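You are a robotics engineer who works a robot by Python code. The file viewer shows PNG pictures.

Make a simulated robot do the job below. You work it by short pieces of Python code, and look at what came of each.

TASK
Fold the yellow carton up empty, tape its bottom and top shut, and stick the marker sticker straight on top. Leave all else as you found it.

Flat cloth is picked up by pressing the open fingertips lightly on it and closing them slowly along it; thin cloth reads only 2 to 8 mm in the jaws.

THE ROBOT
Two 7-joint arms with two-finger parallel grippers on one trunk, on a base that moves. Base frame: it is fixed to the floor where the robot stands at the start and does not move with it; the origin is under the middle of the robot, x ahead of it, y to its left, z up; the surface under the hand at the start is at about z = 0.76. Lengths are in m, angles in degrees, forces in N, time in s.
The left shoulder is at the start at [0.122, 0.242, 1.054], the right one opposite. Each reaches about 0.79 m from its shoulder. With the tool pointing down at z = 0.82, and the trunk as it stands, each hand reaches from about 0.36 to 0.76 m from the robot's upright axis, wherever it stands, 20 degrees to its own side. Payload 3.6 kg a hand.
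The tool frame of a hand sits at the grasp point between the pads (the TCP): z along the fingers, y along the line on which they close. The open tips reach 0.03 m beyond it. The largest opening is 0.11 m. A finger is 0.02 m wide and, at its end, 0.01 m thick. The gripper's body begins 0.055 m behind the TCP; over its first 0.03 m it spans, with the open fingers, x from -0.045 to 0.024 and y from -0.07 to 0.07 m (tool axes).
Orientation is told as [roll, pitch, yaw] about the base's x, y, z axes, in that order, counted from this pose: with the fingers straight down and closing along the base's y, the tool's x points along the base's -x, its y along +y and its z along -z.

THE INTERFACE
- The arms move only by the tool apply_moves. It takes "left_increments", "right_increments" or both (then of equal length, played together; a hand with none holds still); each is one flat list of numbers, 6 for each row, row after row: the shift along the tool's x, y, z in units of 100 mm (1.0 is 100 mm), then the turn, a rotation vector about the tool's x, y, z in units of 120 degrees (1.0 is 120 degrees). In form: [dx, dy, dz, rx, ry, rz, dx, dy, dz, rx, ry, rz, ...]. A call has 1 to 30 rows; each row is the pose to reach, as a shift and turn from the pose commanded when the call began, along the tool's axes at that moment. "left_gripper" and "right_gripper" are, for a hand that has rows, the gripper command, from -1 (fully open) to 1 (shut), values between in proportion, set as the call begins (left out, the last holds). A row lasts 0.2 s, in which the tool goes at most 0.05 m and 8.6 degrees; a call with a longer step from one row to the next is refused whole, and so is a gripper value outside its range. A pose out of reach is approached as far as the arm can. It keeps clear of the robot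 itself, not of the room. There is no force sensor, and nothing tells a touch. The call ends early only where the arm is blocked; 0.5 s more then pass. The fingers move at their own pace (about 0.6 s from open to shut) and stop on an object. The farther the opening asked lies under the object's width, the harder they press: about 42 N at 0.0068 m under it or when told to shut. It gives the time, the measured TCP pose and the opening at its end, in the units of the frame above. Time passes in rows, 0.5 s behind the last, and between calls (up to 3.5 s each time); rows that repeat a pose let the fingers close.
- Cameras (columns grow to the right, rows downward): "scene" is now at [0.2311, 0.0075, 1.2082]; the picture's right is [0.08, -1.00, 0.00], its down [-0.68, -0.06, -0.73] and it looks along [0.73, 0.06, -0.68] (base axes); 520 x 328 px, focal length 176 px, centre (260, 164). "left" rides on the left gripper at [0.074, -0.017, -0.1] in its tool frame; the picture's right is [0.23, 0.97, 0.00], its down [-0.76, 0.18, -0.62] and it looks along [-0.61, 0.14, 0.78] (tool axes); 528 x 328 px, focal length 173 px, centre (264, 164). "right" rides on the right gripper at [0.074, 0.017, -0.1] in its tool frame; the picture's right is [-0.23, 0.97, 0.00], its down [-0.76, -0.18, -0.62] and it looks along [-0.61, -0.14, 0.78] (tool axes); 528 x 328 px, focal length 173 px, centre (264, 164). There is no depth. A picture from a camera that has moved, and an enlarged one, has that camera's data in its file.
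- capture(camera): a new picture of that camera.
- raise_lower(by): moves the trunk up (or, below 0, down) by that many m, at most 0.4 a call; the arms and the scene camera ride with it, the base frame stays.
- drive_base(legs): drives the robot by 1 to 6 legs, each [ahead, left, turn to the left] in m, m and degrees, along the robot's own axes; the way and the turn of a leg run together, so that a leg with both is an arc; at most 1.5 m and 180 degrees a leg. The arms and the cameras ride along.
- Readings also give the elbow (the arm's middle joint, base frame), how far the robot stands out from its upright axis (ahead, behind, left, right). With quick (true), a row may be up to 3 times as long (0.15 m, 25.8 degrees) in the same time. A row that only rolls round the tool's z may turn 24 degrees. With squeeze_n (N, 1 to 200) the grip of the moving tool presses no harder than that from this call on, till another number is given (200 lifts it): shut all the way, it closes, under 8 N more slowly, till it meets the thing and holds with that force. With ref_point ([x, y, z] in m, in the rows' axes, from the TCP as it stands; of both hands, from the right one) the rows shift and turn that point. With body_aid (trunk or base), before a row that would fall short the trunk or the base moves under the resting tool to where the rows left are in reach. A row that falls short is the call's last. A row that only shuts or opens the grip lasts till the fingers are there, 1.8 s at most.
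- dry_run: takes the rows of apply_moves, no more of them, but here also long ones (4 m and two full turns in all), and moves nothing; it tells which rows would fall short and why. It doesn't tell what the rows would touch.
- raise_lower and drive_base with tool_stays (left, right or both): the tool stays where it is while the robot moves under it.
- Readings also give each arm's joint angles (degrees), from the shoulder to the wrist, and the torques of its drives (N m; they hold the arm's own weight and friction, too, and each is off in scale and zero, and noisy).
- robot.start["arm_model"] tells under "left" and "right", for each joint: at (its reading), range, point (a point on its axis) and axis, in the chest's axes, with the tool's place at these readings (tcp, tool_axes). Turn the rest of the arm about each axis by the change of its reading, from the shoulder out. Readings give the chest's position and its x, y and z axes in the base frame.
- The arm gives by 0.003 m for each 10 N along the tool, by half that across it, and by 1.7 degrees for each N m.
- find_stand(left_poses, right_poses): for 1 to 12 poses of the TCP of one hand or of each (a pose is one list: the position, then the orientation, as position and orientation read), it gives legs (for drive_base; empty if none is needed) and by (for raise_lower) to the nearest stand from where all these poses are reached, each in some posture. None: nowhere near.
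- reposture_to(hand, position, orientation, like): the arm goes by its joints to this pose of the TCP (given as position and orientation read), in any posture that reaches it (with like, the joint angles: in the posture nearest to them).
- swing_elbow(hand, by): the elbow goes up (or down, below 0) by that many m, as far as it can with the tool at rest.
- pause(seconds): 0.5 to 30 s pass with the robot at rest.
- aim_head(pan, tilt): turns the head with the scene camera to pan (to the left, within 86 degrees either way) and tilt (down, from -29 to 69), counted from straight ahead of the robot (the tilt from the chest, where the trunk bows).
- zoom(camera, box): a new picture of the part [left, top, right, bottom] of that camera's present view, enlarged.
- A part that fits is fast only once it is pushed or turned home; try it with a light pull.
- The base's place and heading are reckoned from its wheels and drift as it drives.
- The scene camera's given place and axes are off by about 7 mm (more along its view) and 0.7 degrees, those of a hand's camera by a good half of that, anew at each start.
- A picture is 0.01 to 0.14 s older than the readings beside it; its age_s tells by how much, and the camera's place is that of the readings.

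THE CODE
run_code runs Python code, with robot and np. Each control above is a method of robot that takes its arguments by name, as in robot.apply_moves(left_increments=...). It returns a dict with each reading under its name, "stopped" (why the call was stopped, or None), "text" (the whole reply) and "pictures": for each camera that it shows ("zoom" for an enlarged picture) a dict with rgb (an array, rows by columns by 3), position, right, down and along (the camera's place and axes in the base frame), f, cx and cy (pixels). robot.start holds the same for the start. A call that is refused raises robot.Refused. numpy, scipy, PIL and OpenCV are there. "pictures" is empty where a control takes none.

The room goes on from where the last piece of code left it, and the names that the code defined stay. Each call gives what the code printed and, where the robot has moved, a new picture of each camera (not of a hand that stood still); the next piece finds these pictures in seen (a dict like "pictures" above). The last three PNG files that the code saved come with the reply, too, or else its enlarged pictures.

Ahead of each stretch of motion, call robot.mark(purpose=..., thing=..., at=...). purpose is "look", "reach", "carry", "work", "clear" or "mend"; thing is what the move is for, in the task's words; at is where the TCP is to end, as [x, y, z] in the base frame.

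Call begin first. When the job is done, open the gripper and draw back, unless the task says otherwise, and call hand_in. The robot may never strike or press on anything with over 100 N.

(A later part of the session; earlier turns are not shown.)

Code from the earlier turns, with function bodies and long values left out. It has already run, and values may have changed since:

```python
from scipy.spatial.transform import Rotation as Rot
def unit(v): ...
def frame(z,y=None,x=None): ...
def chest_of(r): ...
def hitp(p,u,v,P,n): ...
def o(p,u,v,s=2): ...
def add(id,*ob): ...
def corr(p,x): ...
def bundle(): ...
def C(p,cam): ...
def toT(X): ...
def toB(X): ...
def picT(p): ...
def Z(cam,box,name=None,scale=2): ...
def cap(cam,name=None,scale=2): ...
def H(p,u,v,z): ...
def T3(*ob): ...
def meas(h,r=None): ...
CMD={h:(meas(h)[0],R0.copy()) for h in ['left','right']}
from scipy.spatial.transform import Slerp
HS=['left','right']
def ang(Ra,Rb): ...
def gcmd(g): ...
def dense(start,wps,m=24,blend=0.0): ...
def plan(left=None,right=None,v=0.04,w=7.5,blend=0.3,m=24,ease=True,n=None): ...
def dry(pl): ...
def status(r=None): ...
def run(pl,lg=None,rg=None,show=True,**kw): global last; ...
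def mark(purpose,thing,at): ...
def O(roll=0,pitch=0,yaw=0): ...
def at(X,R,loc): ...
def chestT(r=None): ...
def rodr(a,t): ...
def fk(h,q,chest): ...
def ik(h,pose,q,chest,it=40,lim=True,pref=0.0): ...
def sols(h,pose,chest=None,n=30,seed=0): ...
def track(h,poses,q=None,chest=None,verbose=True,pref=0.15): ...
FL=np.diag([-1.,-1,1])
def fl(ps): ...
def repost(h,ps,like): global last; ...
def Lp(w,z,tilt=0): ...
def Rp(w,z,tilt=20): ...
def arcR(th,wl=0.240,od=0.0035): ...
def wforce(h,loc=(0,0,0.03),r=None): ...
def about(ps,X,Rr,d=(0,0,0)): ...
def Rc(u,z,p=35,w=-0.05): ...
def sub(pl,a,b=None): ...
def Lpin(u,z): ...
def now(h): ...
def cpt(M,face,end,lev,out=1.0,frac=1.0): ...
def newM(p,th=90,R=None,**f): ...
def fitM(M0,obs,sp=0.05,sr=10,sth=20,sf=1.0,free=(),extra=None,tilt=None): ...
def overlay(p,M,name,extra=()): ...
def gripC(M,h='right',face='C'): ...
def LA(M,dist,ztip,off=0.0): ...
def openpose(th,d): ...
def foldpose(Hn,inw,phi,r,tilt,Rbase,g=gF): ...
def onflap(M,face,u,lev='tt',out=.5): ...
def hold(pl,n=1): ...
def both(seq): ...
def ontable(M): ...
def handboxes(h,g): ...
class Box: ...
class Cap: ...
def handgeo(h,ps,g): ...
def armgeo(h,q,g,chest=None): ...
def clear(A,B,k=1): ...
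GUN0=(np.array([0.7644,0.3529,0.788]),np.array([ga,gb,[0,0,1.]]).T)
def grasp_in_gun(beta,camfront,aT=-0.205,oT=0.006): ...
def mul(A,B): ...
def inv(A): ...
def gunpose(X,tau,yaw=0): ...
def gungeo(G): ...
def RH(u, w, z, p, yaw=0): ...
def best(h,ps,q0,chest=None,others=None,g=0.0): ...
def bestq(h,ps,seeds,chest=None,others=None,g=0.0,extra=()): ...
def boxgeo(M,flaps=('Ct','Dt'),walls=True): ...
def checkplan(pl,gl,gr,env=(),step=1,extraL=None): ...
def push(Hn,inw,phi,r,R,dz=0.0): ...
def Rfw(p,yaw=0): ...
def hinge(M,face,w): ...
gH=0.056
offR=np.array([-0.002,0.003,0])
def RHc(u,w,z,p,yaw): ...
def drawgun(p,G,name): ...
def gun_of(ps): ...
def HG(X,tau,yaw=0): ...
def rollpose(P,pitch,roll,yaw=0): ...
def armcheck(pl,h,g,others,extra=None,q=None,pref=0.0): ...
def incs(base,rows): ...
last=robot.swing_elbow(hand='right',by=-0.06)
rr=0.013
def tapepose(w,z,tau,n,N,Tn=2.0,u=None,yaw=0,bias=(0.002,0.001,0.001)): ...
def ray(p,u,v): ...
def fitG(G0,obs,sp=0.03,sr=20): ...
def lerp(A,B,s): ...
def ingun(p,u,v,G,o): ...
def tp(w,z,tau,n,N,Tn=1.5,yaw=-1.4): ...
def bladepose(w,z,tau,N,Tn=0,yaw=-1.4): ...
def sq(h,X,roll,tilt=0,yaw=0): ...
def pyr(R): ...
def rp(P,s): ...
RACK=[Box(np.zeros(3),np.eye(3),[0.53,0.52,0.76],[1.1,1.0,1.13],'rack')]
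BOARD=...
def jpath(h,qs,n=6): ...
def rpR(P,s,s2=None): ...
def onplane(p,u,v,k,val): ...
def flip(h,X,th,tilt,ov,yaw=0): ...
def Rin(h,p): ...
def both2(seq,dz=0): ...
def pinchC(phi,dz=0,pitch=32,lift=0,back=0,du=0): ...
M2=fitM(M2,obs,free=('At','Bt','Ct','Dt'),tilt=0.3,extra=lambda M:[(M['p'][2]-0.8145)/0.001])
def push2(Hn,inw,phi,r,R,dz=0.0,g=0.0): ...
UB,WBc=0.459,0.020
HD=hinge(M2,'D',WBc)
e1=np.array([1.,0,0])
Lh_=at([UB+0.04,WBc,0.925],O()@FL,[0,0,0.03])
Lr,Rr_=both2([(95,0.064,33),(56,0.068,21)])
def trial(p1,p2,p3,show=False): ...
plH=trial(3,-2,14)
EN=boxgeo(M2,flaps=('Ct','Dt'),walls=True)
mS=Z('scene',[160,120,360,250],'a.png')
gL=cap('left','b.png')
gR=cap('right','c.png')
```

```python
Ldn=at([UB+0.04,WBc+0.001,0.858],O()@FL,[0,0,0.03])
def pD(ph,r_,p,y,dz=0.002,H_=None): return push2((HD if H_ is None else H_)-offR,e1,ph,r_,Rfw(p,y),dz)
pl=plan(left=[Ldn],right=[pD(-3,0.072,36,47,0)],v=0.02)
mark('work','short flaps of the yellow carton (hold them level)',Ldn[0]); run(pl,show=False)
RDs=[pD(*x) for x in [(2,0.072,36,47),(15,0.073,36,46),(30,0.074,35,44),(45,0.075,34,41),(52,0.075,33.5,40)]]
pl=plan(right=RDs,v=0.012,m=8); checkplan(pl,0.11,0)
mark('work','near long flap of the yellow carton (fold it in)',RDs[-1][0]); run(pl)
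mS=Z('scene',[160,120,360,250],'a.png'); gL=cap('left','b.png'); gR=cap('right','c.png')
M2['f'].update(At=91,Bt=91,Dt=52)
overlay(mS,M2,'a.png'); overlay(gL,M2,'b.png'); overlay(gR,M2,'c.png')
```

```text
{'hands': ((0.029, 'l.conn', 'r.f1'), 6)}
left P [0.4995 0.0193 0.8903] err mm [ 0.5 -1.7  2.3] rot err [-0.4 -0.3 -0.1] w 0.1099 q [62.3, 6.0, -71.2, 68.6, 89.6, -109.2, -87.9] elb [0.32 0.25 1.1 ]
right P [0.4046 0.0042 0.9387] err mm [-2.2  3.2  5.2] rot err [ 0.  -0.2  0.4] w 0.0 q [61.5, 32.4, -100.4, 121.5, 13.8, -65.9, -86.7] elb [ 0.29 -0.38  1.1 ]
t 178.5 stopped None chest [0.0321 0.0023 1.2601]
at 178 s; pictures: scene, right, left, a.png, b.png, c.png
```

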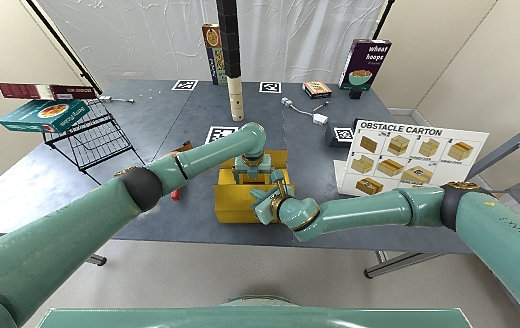

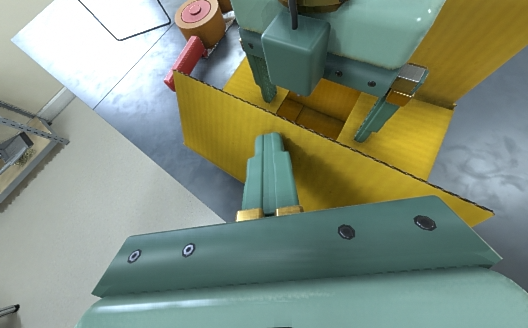

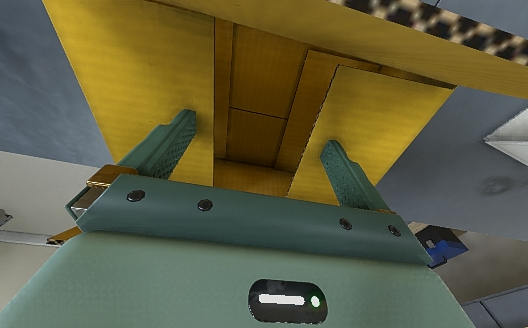

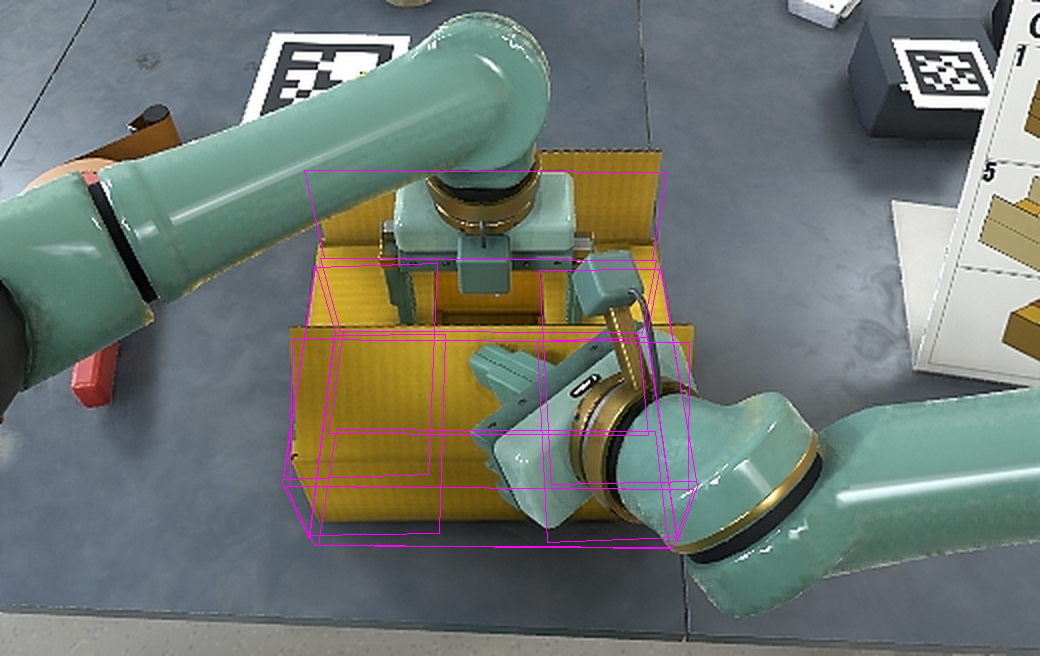

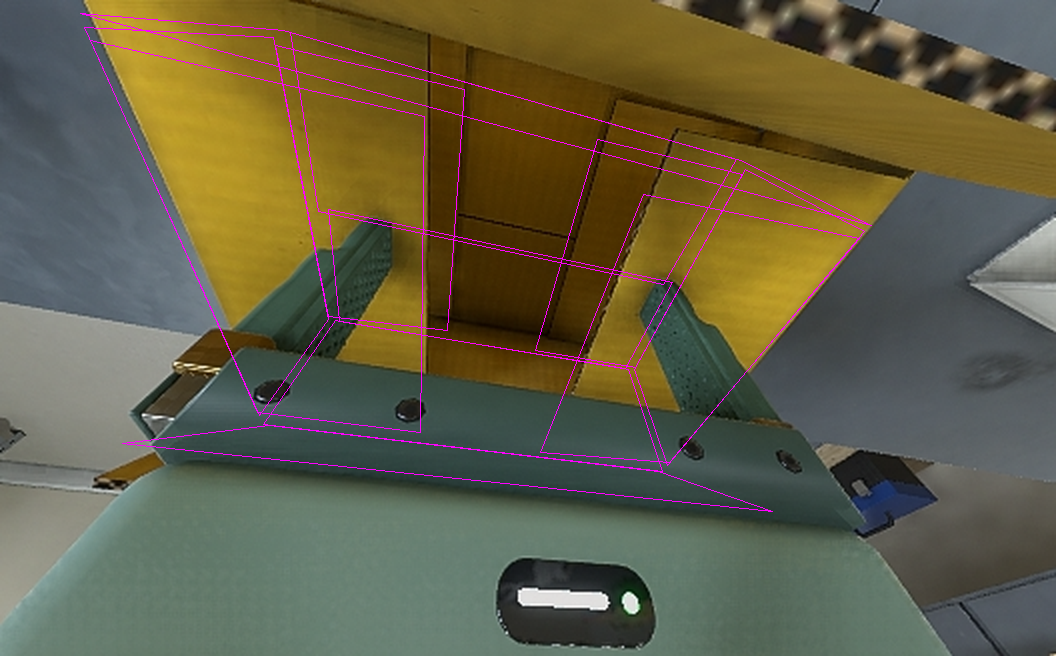

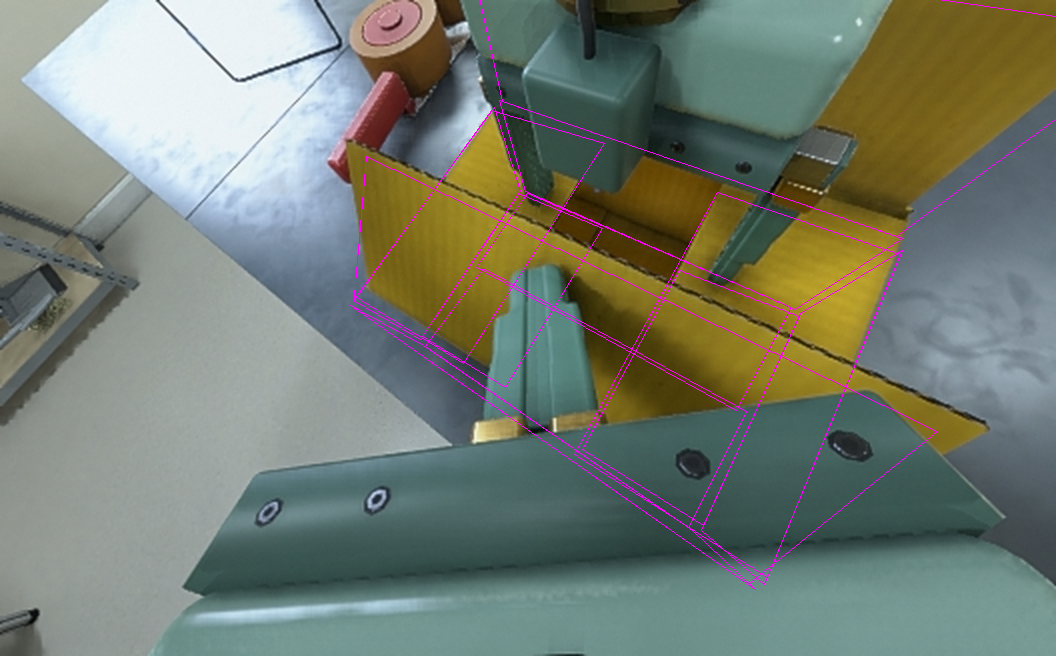

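```python
obs=[(mS,290,326,('D','A','tt',.7)),(mS,694,325,('D','B','tt',.7)),(mS,293,459,('D','A','tc')),(mS,320,520,('D','A','bc')),(mS,661,150,('C','B','tt',.5)),(mS,656,245,('C','B','tc',0)),(gR,348,141,('D','A','tt',.7)),(gR,989,427,('D','B','tt',.7)),(gR,908,212,('C','B','tc',0)),(gL,678,129,('B','C','tt')),(gL,913,175,('B','C','tcf'))]
M2['p'][0]=0.478; M2['f']['Dt']=38
M2=fitM(M2,obs,free=('Bt','Ct','Dt'),tilt=0.3,sth=0.3,extra=lambda M:[(M['p'][2]-0.8135)/0.001])
HD=hinge(M2,'D',0.02); P,R=meas('right'); c=P+0.03*R[:,2]-HD; print(HD,c,np.hypot(c[0],c[2]),np.degrees(np.arctan2(c[0],c[2])))
print(clear(handgeo('left',meas('left'),0.11),boxgeo(M2,('Ct','Dt'),False),3))
```

```text
fit p [0.4806 0.0224 0.8097] rot [0.1 0.1 0.2] th 91.9 {'At': np.float64(91.0), 'Bt': np.float64(86.4), 'Ct': np.float64(-8.0), 'Dt': np.float64(34.3), 'Ab': np.float64(90.0), 'Bb': np.float64(90.0), 'Cb': np.float64(90.0), 'Db': np.float64(90.0)}
res [0.9 1.  0.8 0.3 0.4 2.8 3.2 2.  1.2 0.1 4.5]
[0.3917 0.02   0.8608] [0.032  0.0004 0.0614] 0.06925854515983235 27.501114807464106
[(0.018, 'l.conn', 'Dt'), (0.03, 'l.cam', 'Ct'), (0.034, 'l.body', 'Dt')]
at 178 s; pictures: none, as the robot has not moved
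```

```python
M2['p'][2]=0.8115; HD=hinge(M2,'D',0.02); HC=hinge(M2,'C',0.05); print(HD,HC)
RDs=[pD(*x) for x in [(42,0.063,33,39,0.003),(52,0.057,32.5,37,0.003),(63,0.053,32,35,0.004),(74,0.05,31,33,0.005)]]
pl=plan(right=RDs,v=0.011,m=8); checkplan(pl,0.11,0)
run(pl)
Rv=O()@FL
LC0=push2(HC,-e1,-16,0.073,Rv)
Lw=[(CMD['left'][0]+[0.008,0,0.035],Rv),(np.array([0.525,0.035,1.005]),Rv),(LC0[0]+[-0.004,0,0.05],Rv),LC0]
Rw=[pD(83,0.048,30.5,31.5,0.005),pD(90,0.047,30,30,0.009),pD(90,0.047,30,30,0.011),pD(90,0.047,30,30,0.011)]
pl=plan(left=Lw,right=Rw,v=0.028,blend=0.3); checkplan(pl,0.05,0); checkplan({'left':pl['left']},0.05,0,boxgeo(M2,('Ct',),False)); dry(pl)
mS=Z('scene',[160,120,360,250],'a.png'); M2['f']['Dt']=72; overlay(mS,M2,'a.png')
```

```text
[0.3917 0.02   0.8626] [0.5695 0.05   0.8625]
{'hands': ((0.027, 'l.conn', 'r.F1'), 0)}
left P [0.4995 0.0193 0.8903] err mm [ 0.5 -1.7  2.3] rot err [-0.4 -0.2  0. ] w 0.1099 q [62.3, 6.0, -71.2, 68.7, 89.8, -109.3, -87.8] elb [0.32 0.25 1.1 ]
right P [0.4177 0.0051 0.9017] err mm [-0.8  2.1  3.9] rot err [ 0.1 -0.5  0.1] w 0.0 q [53.9, 28.8, -98.6, 113.5, 4.0, -68.3, -79.9] elb [ 0.27 -0.36  1.06]
t 179.8 stopped None chest [0.0325 0.0021 1.26  ]
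{'hands': ((0.045, 'l.F1', 'r.f1'), 0)}
{'hands': ((0.044, 'l.F1', 'r.f1'), 0), 'left': ((0.005, 'l.f-1', 'Ct'), 8)}
DRY 10 every row is in reach
at 180 s; pictures: scene, right, a.png
```

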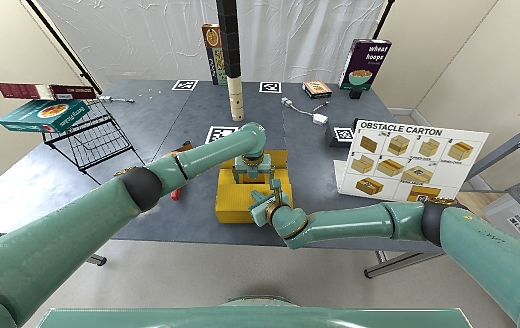

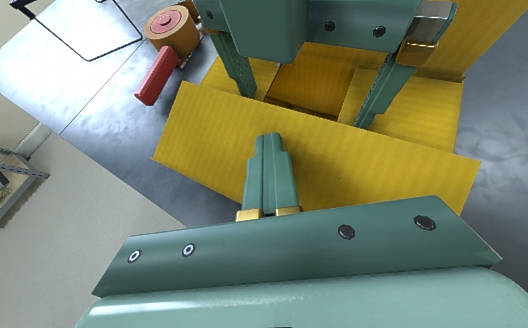

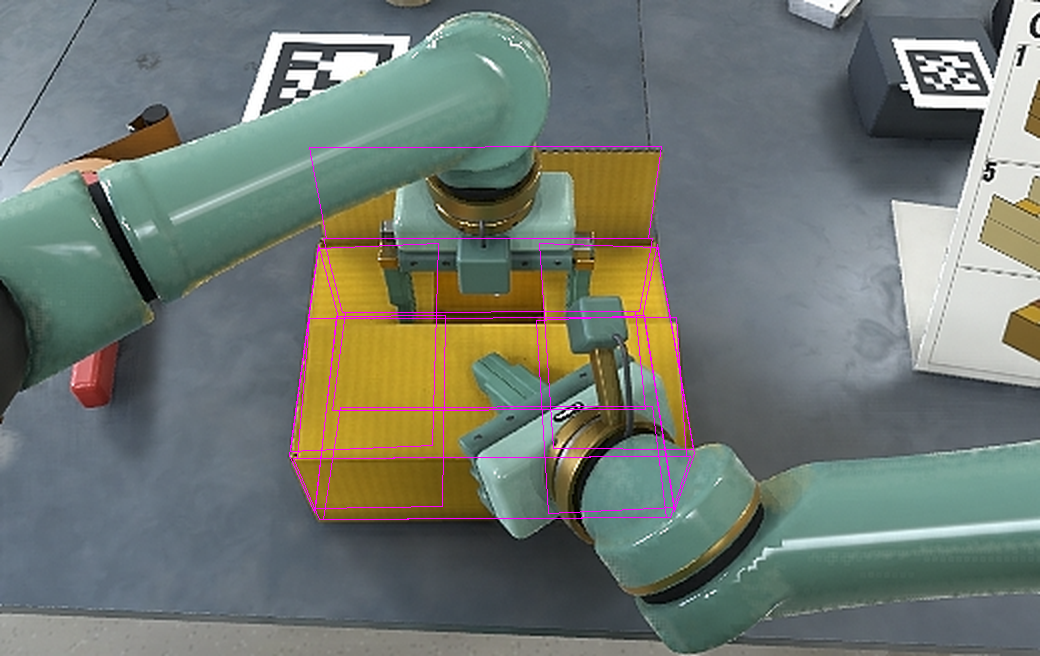

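```python
LC0=push2(HC,-e1,-18,0.074,Rv)
Lw=[(CMD['left'][0]+[0.008,0,0.035],Rv),(np.array([0.525,0.035,1.01]),Rv),(LC0[0]+[-0.002,0,0.052],Rv),LC0]
pl=plan(left=Lw,right=Rw,v=0.028,blend=0.3)
mark('reach','far long flap of the yellow carton',LC0[0])
run(sub(pl,0,2),show=False); run(sub(pl,2),lg=1.0)
mS=Z('scene',[160,100,360,250],'a.png'); gL=cap('left','b.png'); gR=cap('right','c.png'); M2['f']['Dt']=90
overlay(mS,M2,'a.png'); overlay(gR,M2,'c.png')
P,R=meas('right'); print('right tip low',P+R@[-0.01,0,0.03])
```

```text
left P [0.6053 0.0495 0.9612] err mm [ 1.4 -0.5  2.1] rot err [-0.5 -0.2 -0.1] w 0.0 q [77.0, -5.0, -64.2, 32.3, 91.8, -106.6, -112.6] elb [0.35 0.19 1.17]
right P [0.4165 0.0063 0.8869] err mm [-1.7  2.3  9. ] rot err [ 0.3 -1.1 -0.2] w 0.0 q [50.0, 27.0, -97.7, 110.4, -0.9, -70.5, -76.4] elb [ 0.26 -0.35  1.05]
t 183.3 stopped None chest [0.0317 0.0021 1.2601]
right tip low [0.4352 0.0169 0.8636]
at 183 s; pictures: scene, right, left, b.png, a.png, c.png
```

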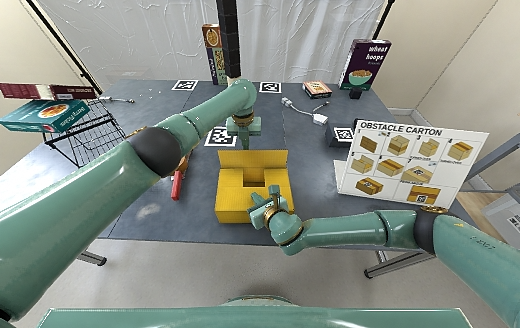

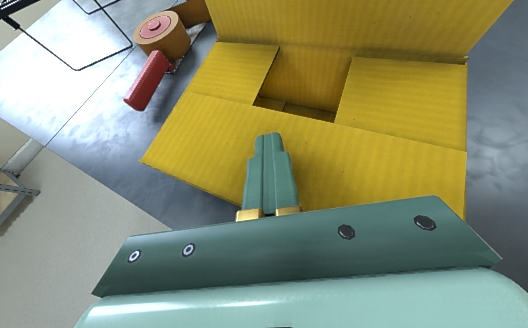

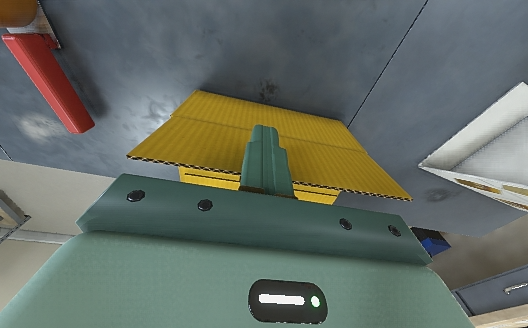

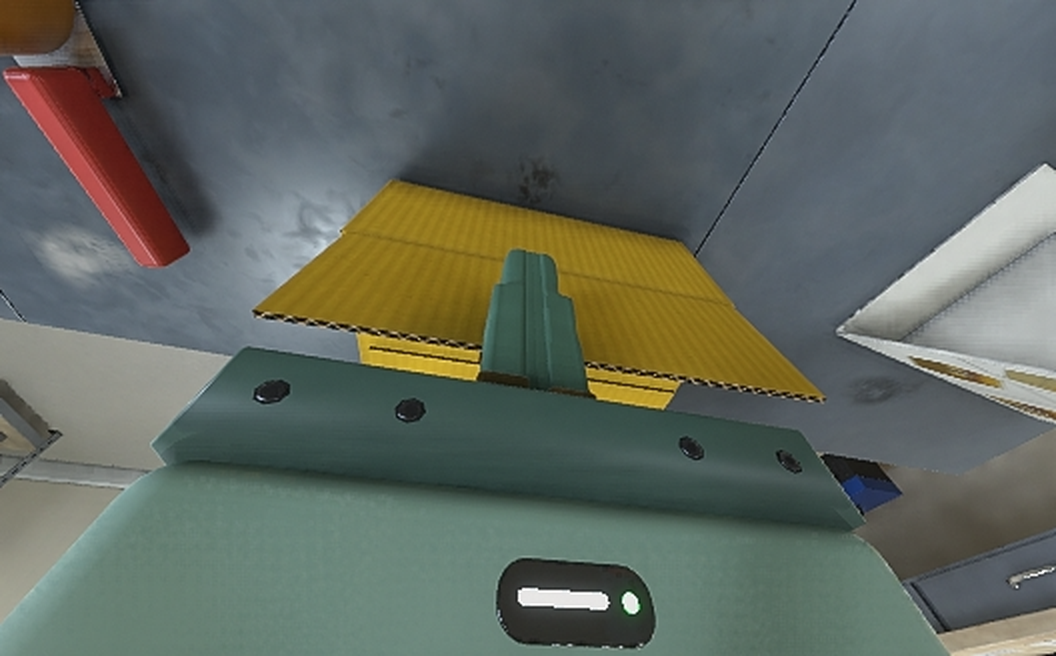

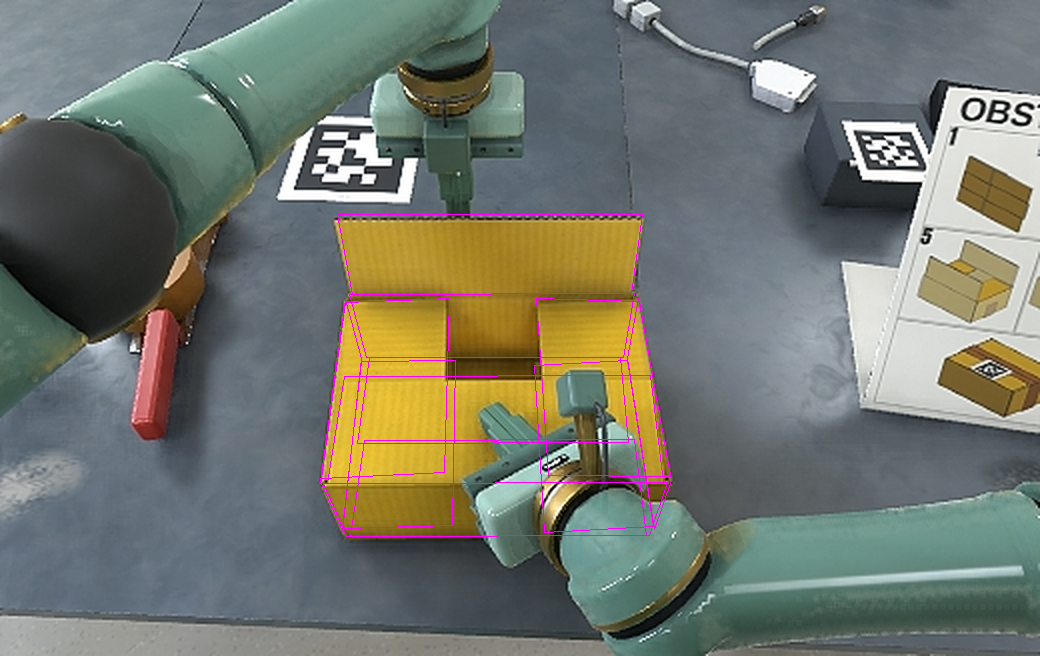

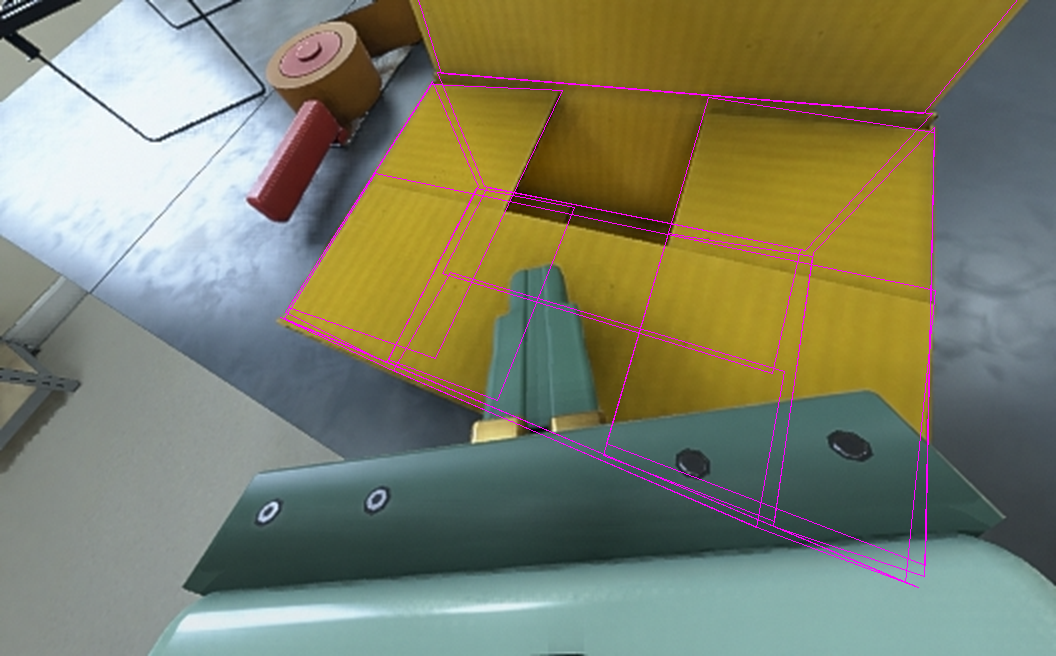

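```python
M2['p'][2]=0.810; HC=hinge(M2,'C',0.05)+[-0.002,0,0]
LCs=[push2(HC,-e1,p,r_,Rv,dz=d) for p,r_,d in [(-5,0.074,0),(10,0.073,0.002),(25,0.069,0.003),(40,0.063,0.003),(55,0.057,0.003),(70,0.053,0.003),(82,0.051,0.004),(90,0.050,0.0055)]]
pl=plan(left=LCs,v=0.012,m=8); checkplan(pl,0.0,0); dry(pl)
mark('work','far long flap of the yellow carton (fold it in)',LCs[-1][0]); run(pl)
mS=Z('scene',[180,130,340,250],'a.png'); gL=cap('left','b.png'); gR=cap('right','c.png')
```

```text
{'hands': ((0.062, 'l.F1', 'r.f1'), 12)}
DRY 13 every row is in reach
left P [0.518  0.0491 0.8936] err mm [ 0.4 -0.9  4.6] rot err [-0.6 -0.2 -0.1] w 0.0 q [62.3, 8.6, -68.2, 67.2, 89.7, -109.6, -92.7] elb [0.32 0.26 1.1 ]
right P [0.4161 0.0064 0.8877] err mm [-2.2  2.4  9.8] rot err [ 0.3 -1.  -0.2] w 0.0 q [50.0, 27.0, -97.8, 110.4, -0.8, -70.5, -76.5] elb [ 0.26 -0.35  1.05]
t 186.2 stopped None chest [0.0328 0.0022 1.2592]
at 186 s; pictures: scene, left, a.png, b.png, c.png
```

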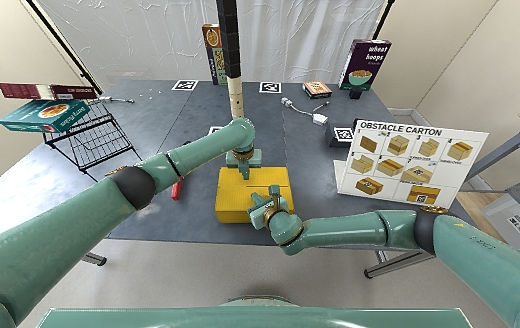

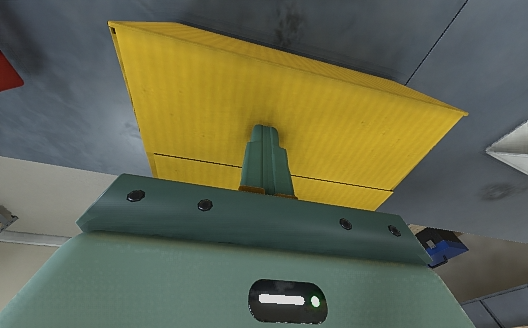

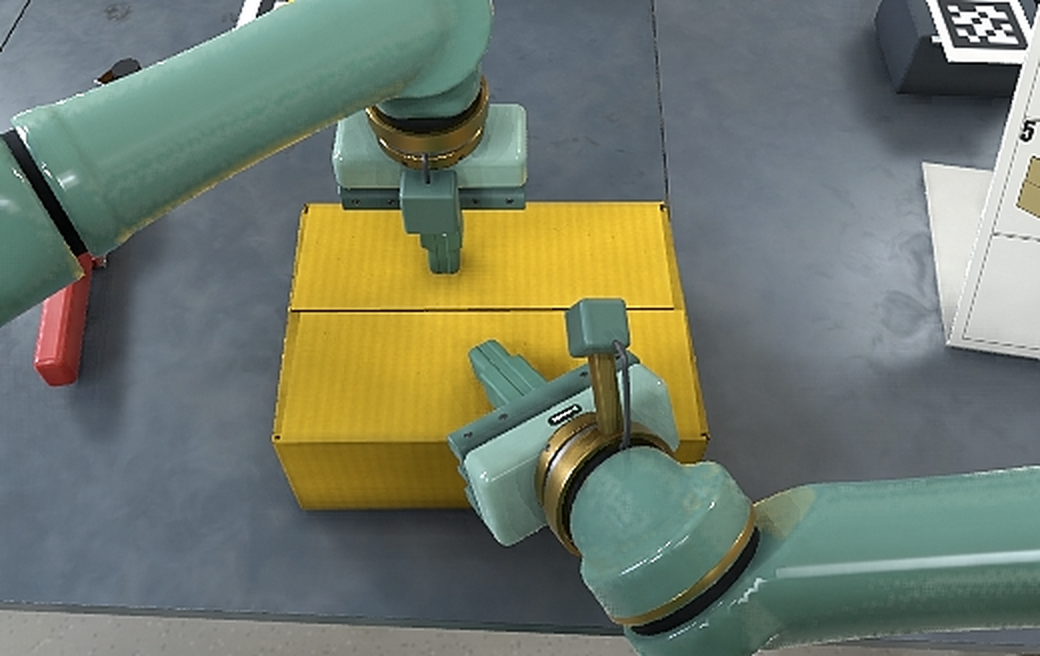

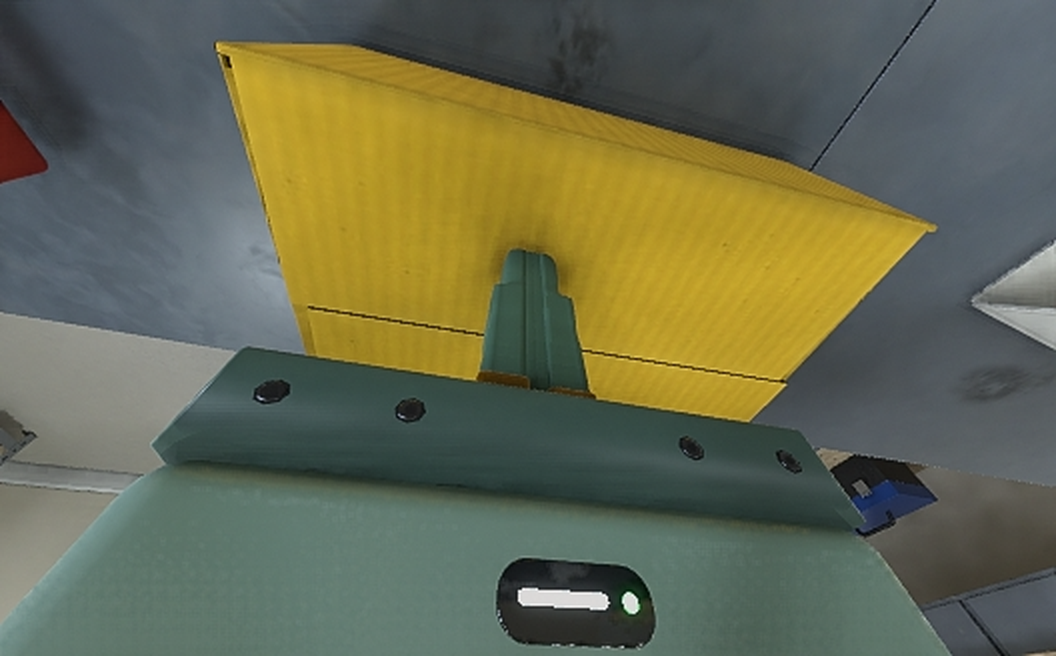

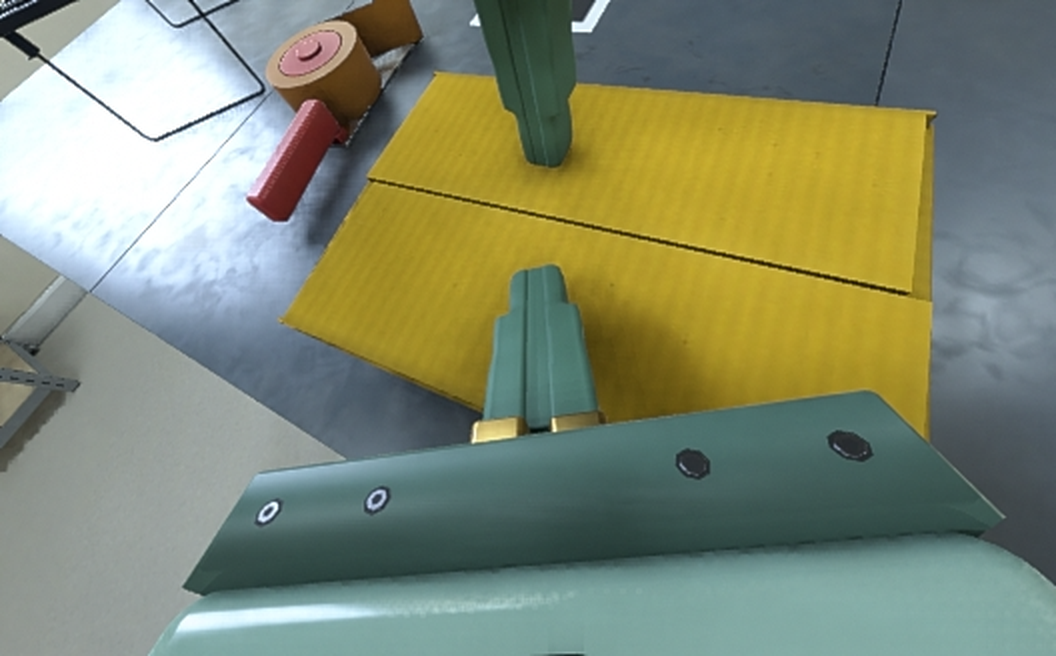

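```python
for nm,a_,b_,c_ in [('C/A corner',(303,204),(218,44),(435,73)),('C/B corner',(667,203),(937,227),(937,112)),('C tip left',(290,311),(308,307),(369,179)),('C tip right',(673,309),(785,381),(909,293))]:
    print(nm,T3((mS,*a_),(gL,*b_),(gR,*c_)))
print('D/A',T3((mS,272,441),(gR,279,321)),'D/B',H(mS,710,438,0.863),'D tip right',T3((mS,683,309),(gR,931,301)))
M2['f'].update(Ct=90,Dt=90,At=90,Bt=90)
obs=[(mS,303,204,('C','A','tc')),(mS,667,203,('C','B','tc')),(mS,272,441,('D','A','tc')),(mS,710,438,('D','B','tc')),(mS,290,311,('C','A','tt')),(mS,673,309,('C','B','tt')),(gL,218,44,('C','A','tc')),(gL,937,227,('C','B','tc')),(gL,308,307,('C','A','tt')),(gL,785,381,('C','B','tt')),(gR,435,73,('C','A','tc')),(gR,937,112,('C','B','tc')),(gR,369,179,('C','A','tt')),(gR,909,293,('C','B','tt')),(gR,279,321,('D','A','tc'))]
M2=fitM(M2,obs,tilt=0.3,sf=0.3)
print(cpt(M2,'A',0.5,'tc'),cpt(M2,'B',0.5,'tc'),cpt(M2,'C','A','tt'),cpt(M2,'C','B','tt'))
```

```text
C/A corner (array([0.5712, 0.1537, 0.8631]), [0.0019, 0.0014, 0.0011])
C/B corner (array([ 0.5727, -0.1094,  0.8637]), [0.0003, 0.0001, 0.0003])
C tip left (array([0.4778, 0.1459, 0.8649]), [0.0045, 0.0045, 0.001])
C tip right (array([ 0.4812, -0.1057,  0.8651]), [0.0018, 0.0024, 0.0007])
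D/A (array([0.3866, 0.1476, 0.8617]), [0.0011, 0.0011]) D/B [ 0.389  -0.1172  0.863 ] D tip right (array([ 0.4779, -0.1102,  0.8675]), [0.0005, 0.0005])
fit p [0.48   0.0208 0.8124] rot [ 0.1 -0.1  0.5] th 91.6 {'At': np.float64(90.0), 'Bt': np.float64(90.0), 'Ct': np.float64(90.3), 'Dt': np.float64(90.0), 'Ab': np.float64(90.0), 'Bb': np.float64(90.0), 'Cb': np.float64(90.0), 'Db': np.float64(90.0)}
res [4.  1.4 2.9 1.9 2.4 2.5 0.7 1.2 7.9 3.3 0.5 1.6 3.1 2.  0.7]
[0.4786 0.1517 0.86  ] [ 0.4813 -0.1153  0.8597] [0.4772 0.1477 0.8665] [ 0.4796 -0.1063  0.8662]
at 186 s; pictures: none, as the robot has not moved
```

```python
US=0.4787; WB=-0.1145; WA=0.152; ZT=0.864
hp=RHc(US,0.036,ZT-0.009,27,22)
pl=plan(right=[RHc(0.441,0.019,ZT+0.002,29.5,29),RHc(US-0.002,0.035,ZT+0.003,27.2,22.5),hp],v=0.016,w=5)
checkplan(pl,0.0,gH); dry(pl)
mark('work','long flaps of the yellow carton (hold them shut)',hp[0]); run(pl,rg=gcmd(gH))
gR=cap('right','a.png')
GI=grasp_in_gun(60,True,aT=-0.25,oT=0.004)
GUN1=(GUN0[0]+[0.002,-0.002,0],GUN0[1]); pick=mul(GUN1,GI); pre=(pick[0]-0.06*pick[1][:,2]+[0,0,0.025],pick[1])
b0=np.array([90,0,0.]); b1=pyr(pick[1])
wL=[(CMD['left'][0]+[0,0.012,0.035],CMD['left'][1]),rpR((0.50,0.20,0.945),0.35),rpR((0.465,0.315,0.90),0.85),pre]
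plL=plan(left=wL,v=0.045,w=8.2)
env=boxgeo(M2,flaps=('Ct','Dt'))
armcheck(sub(plL,1),'left',0.06,{'box':env,'gun':gungeo(GUN1),'right':armgeo('right',last['right_joint angles'],gH)}); dry(plL)
```

```text
{'hands': ((0.024, 'l.F1', 'r.f1'), 3)}
DRY 5 every row is in reach
left P [0.5184 0.0492 0.8936] err mm [ 0.9 -0.8  4.6] rot err [-0.5 -0.3 -0.1] w 0.0 q [62.4, 8.6, -68.2, 67.3, 89.7, -109.7, -92.5] elb [0.32 0.26 1.1 ]
right P [0.4581 0.0285 0.886 ] err mm [-2.   3.8  8.5] rot err [ 0.3 -0.6  0. ] w 0.0565 q [49.5, 19.3, -94.4, 100.2, -0.9, -74.5, -71.6] elb [ 0.26 -0.32  1.04]
t 187.4 stopped None chest [0.0337 0.0004 1.2586]
3 [ 51  45 -63 111  67 -99 -87] e 0.000 elb [0.24 0.44 1.1 ] wr [0.41 0.21 1.11]
7 [ 25  59 -63 111   0 -64 -70] e 0.000 elb [0.13 0.5  1.09] wr [0.31 0.3  0.97]
8 [ 22  57 -63 107  -9 -62 -65] e 0.000 elb [0.12 0.49 1.08] wr [0.3  0.3  0.94]
{'box': ((0.032, 'l.f-1', 'Ct'), 0), 'gun': ((0.026, 'l.f-1', 'g.handle'), 8), 'right': ((0.034, 'l.f1', 'r.f-1'), 0)}
DRY 10 every row is in reach
at 187 s; pictures: scene, right, a.png
```

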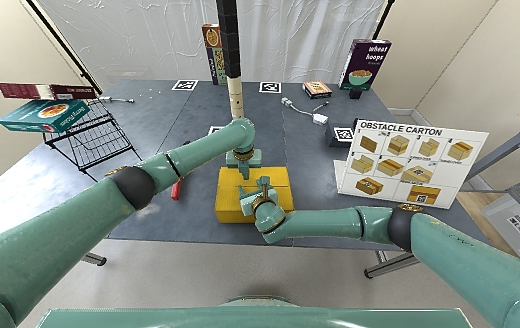

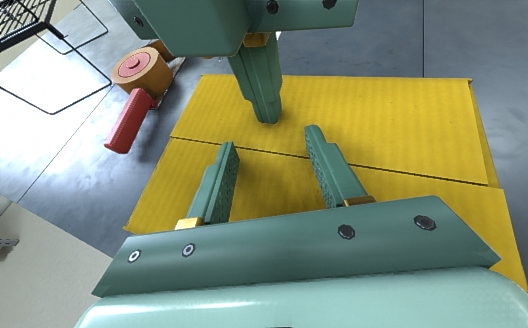

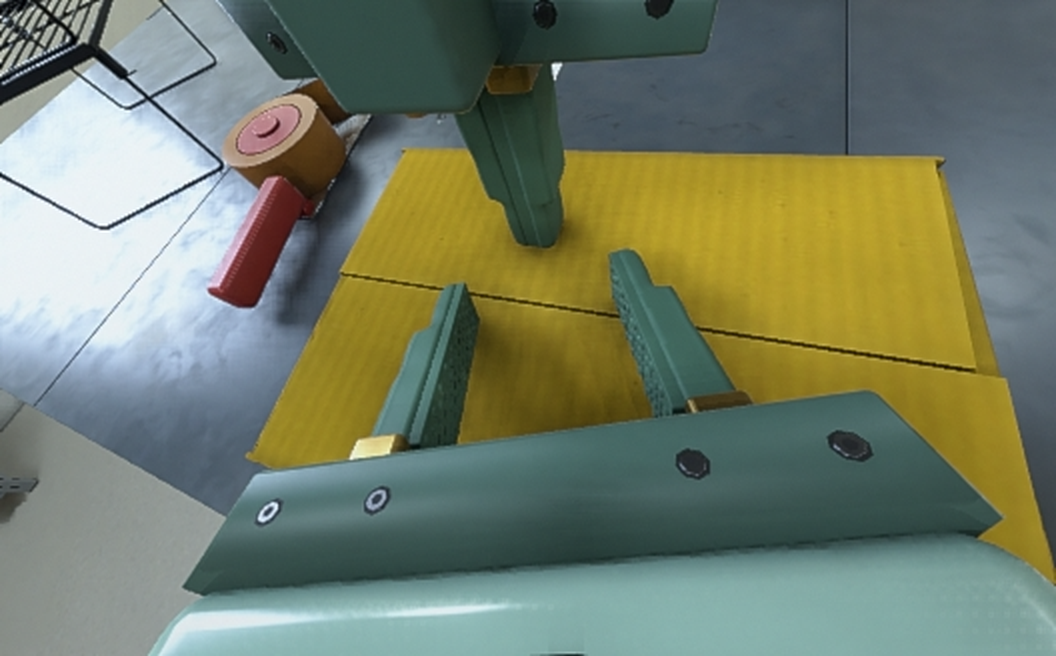

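```python
mark('reach','tape gun',pick[0])
run(plL,lg=gcmd(0.06))
gS=Z('scene',[130,110,260,210],'a.png'); gL=cap('left','b.png'); gR=cap('right','c.png')
drawgun(gS,GUN1,'a.png');drawgun(gL,GUN1,'b.png')
```

```text
left P [0.4645 0.3295 0.8458] err mm [ 0.8 -1.7 -1.2] rot err [-0.5 -0.1 -0.2] w 0.0602 q [23.3, 56.6, -64.0, 106.5, -9.3, -62.2, -63.9] elb [0.13 0.49 1.07]
right P [0.4586 0.0285 0.8859] err mm [-1.5  3.8  8.4] rot err [ 0.3 -0.8 -0. ] w 0.0565 q [49.5, 19.3, -94.4, 100.1, -1.4, -74.5, -71.4] elb [ 0.26 -0.31  1.04]
t 189.9 stopped None chest [0.033  0.0005 1.2584]
at 190 s; pictures: scene, left, c.png, a.png, b.png
```

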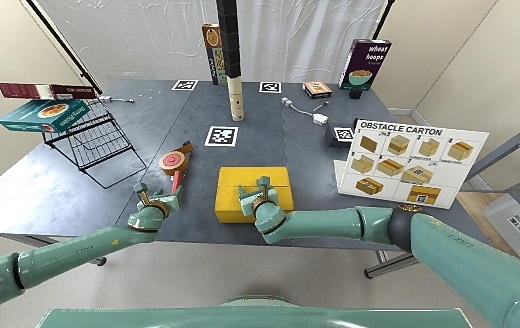

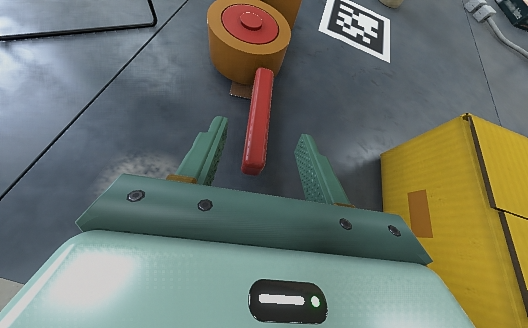

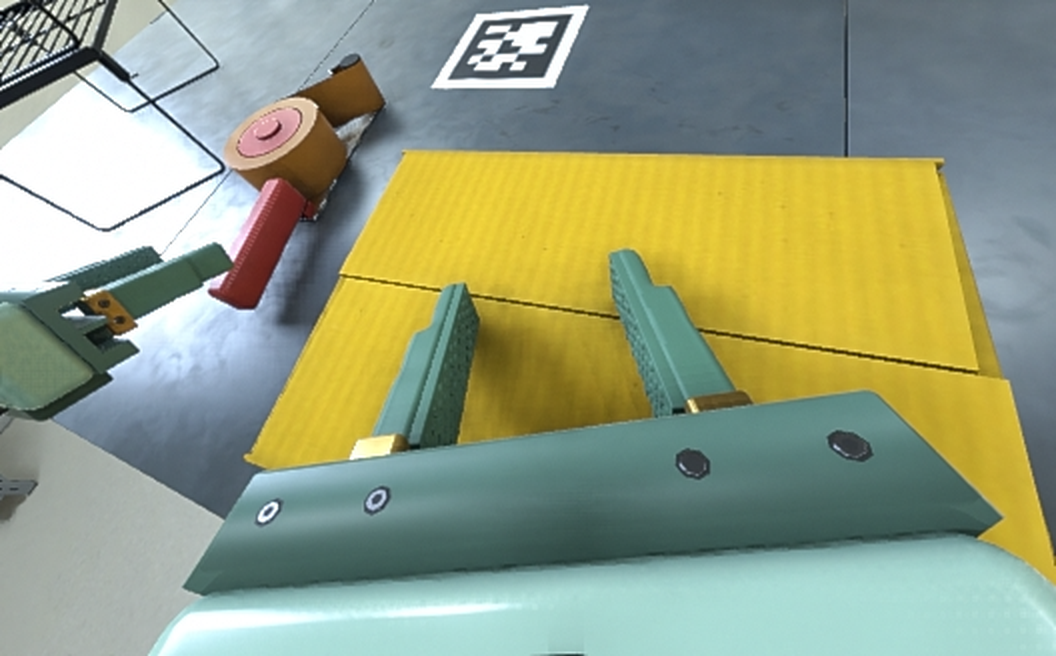

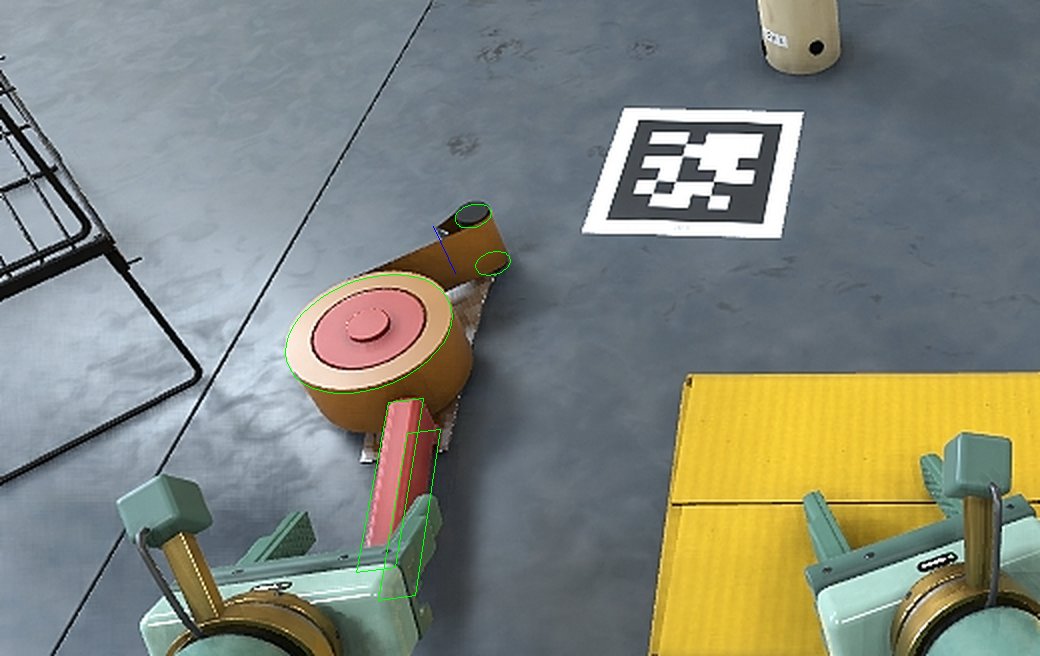

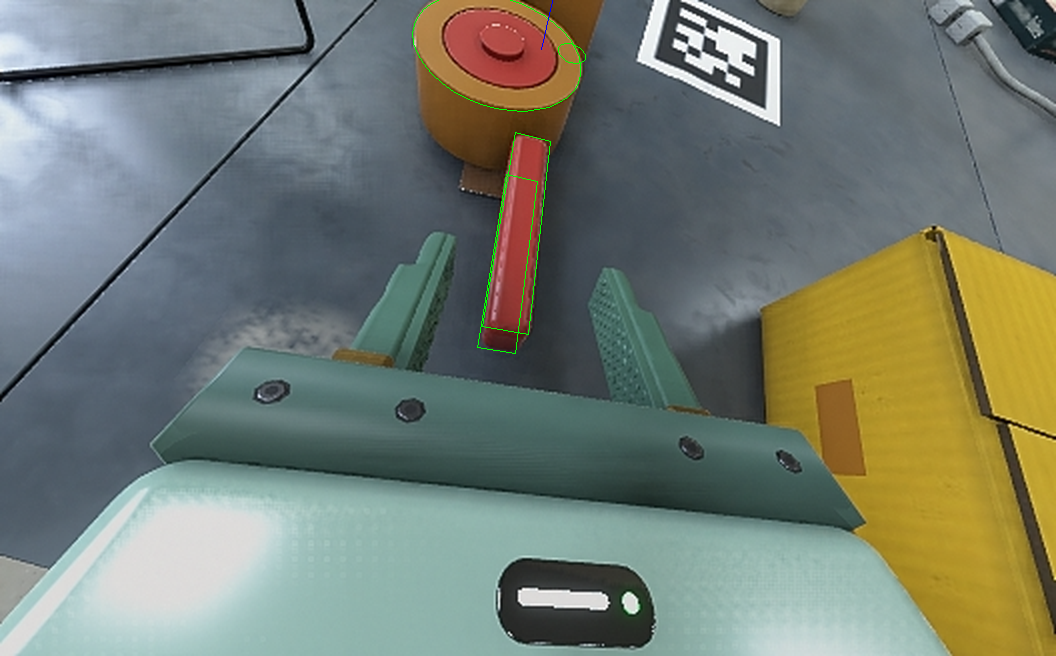

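```python
pk=(pick[0]+[-0.0012,0.002,0.0015],pick[1])
run(plan(left=[(pk[0]-0.025*pk[1][:,2]+[0,0,0.005],pk[1]),pk],v=0.03),show=False)
run({'left':[pk]},lg=1.0)
Hm=meas('left'); g_=mul(inv(GUN1),Hm); print('hand in gun',g_[0])
GI=grasp_in_gun(60,True,aT=g_[0][0],oT=g_[0][2]); GI=(GI[0]+[0,0.002,0],GI[1])
gL=cap('left','b.png'); drawgun(gL,gun_of(Hm),'b.png')
preS=HG((US,WB-rr-0.016,ZT-0.03),90,2.1)
Pk,Rk=CMD['left']
m1_=HG((0.565,0.08,0.945),52,0)
m0=Slerp([0,1],Rot.from_matrix([rollpose((0,0,0),40,-85,-20)[1],m1_[1]]))(0.55).as_matrix()
wp=[(Pk+[0,0,0.04],Rk),rollpose((0.51,0.32,0.97),38,-20,0),rollpose((0.515,0.285,1.09),40,-85,-20),(np.array([0.53,0.265,1.14]),m0),m1_,HG((0.535,-0.10,0.925),74,1),HG((0.49,WB-rr-0.022,0.895),86,2),preS]
plc=plan(left=wp,v=0.045,w=8.3)
qS=armcheck(sub(plc,1),'left',0.022,{'box':env,'right':armgeo('right',last['right_joint angles'],gH),'rack':RACK,'board':BOARD},extra=lambda ps:gungeo(gun_of(ps))); dry(plc)
```

```text
left P [0.5166 0.3394 0.7922] err mm [ 2.8 -2.1 -1.3] rot err [-0.3 -0.3  0. ] w 0.0219 q [28.4, 46.7, -65.7, 85.0, -17.2, -49.2, -63.6] elb [0.15 0.45 1.05]
right P [0.4583 0.0275 0.8857] err mm [-1.8  2.8  8.2] rot err [ 0.3 -0.8 -0. ] w 0.0565 q [49.5, 19.3, -94.5, 100.1, -1.4, -74.5, -71.4] elb [ 0.26 -0.31  1.04]
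t 191.6 stopped None chest [0.0331 0.0007 1.2584]
hand in gun [-0.2484  0.0286  0.0042]
3 [ 41  65 -57 119  36 -62 -72] e 0.000 elb [0.15 0.52 1.14] wr [0.36 0.32 1.1 ]
7 [ 47  68 -49 122  61 -64 -55] e 0.000 elb [0.16 0.52 1.17] wr [0.38 0.33 1.18]
11 [ 53  65 -45 120  77 -72 -28] e 0.000 elb [0.18 0.52 1.17] wr [0.39 0.33 1.23]
15 [ 59  61 -44 116  90 -81   2] e 0.000 elb [0.2  0.51 1.18] wr [0.41 0.33 1.26]
19 [ 65  58 -45 110 100 -85  30] e 0.000 elb [0.22 0.5  1.18] wr [0.43 0.33 1.29]
23 [ 68  53 -47 105 103 -83  59] e 0.000 elb [0.24 0.48 1.18] wr [0.46 0.32 1.29]
27 [ 79  35 -59 106  93 -92  99] e 0.000 elb [0.32 0.4  1.2 ] wr [0.45 0.17 1.31]
31 [  93    3  -75   87   93 -108  119] e 0.000 elb [0.37 0.23 1.25] wr [ 0.43 -0.04  1.33]
35 [  91  -20  -87   67   91 -112  124] e 0.000 elb [0.33 0.11 1.24] wr [ 0.38 -0.18  1.25]
{'box': ((0.015, 'g.nose', 'Bw'), 35), 'right': ((0.042, 'g.nose', 'r.f1'), 27), 'rack': ((0.069, 'g.roll', 'rack'), 0), 'board': ((0.102, 'g.roll', 'board'), 35)}
DRY 37 every row is in reach
at 192 s; pictures: scene, left, b.png
```

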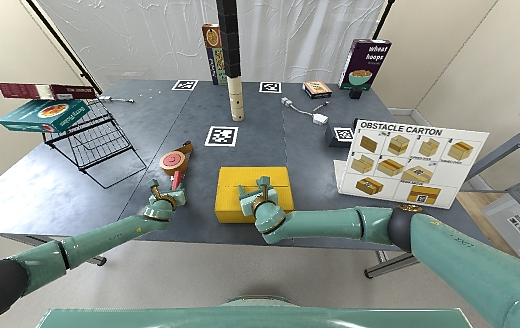

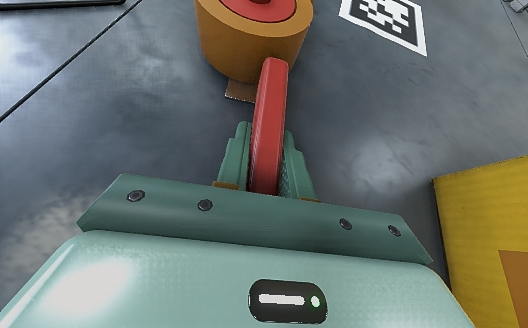

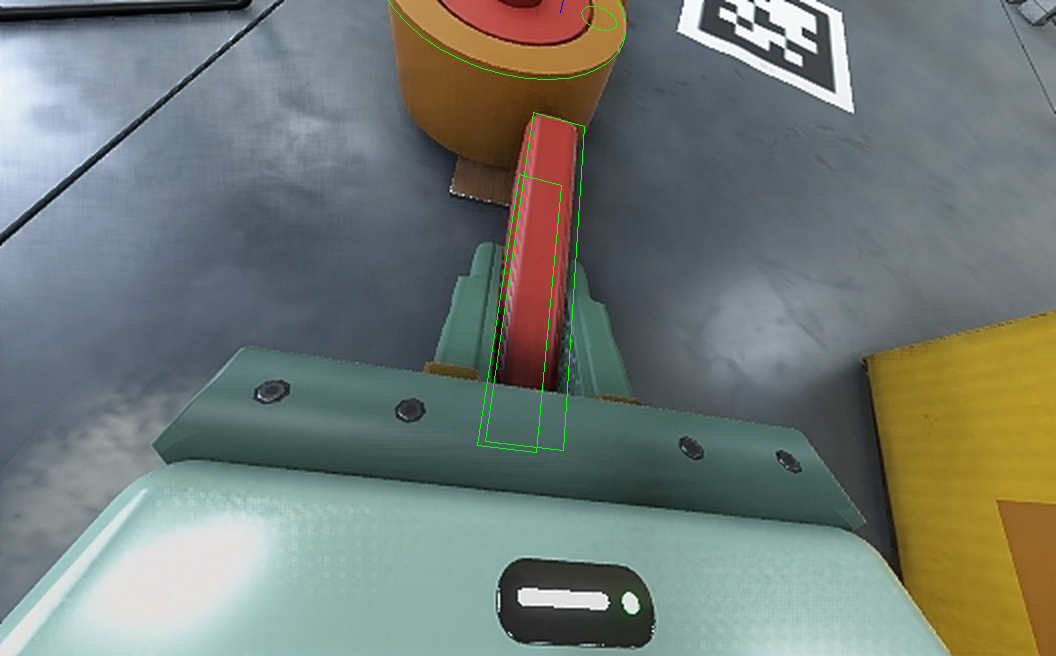

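```python
mark('carry','tape gun (to the right end of the carton)',preS[0])
run(plc)
G=gun_of(meas('left')); print(G[0])
gS=Z('scene',[230,140,360,240],'a.png'); gL=cap('left','b.png'); gR=cap('right','c.png')
drawgun(gS,G,'a.png');drawgun(gL,G,'b.png');drawgun(gR,G,'c.png')
```

```text
left P [ 0.4756 -0.1772  1.0864] err mm [-0.  -2.5  4. ] rot err [-0.5 -0.2 -0.4] w 0.0218 q [90.9, -20.3, -86.8, 66.7, 90.5, -111.1, 123.8] elb [0.34 0.11 1.24]
right P [0.4586 0.0271 0.8857] err mm [-1.5  2.4  8.2] rot err [ 0.4 -0.9 -0. ] w 0.0565 q [49.4, 19.2, -94.6, 99.8, -1.6, -74.2, -71.3] elb [ 0.27 -0.31  1.04]
t 200.1 stopped None chest [ 0.0339 -0.0001  1.26  ]
[ 0.4798 -0.1483  0.8377]
at 200 s; pictures: scene, left, a.png, b.png, c.png
```

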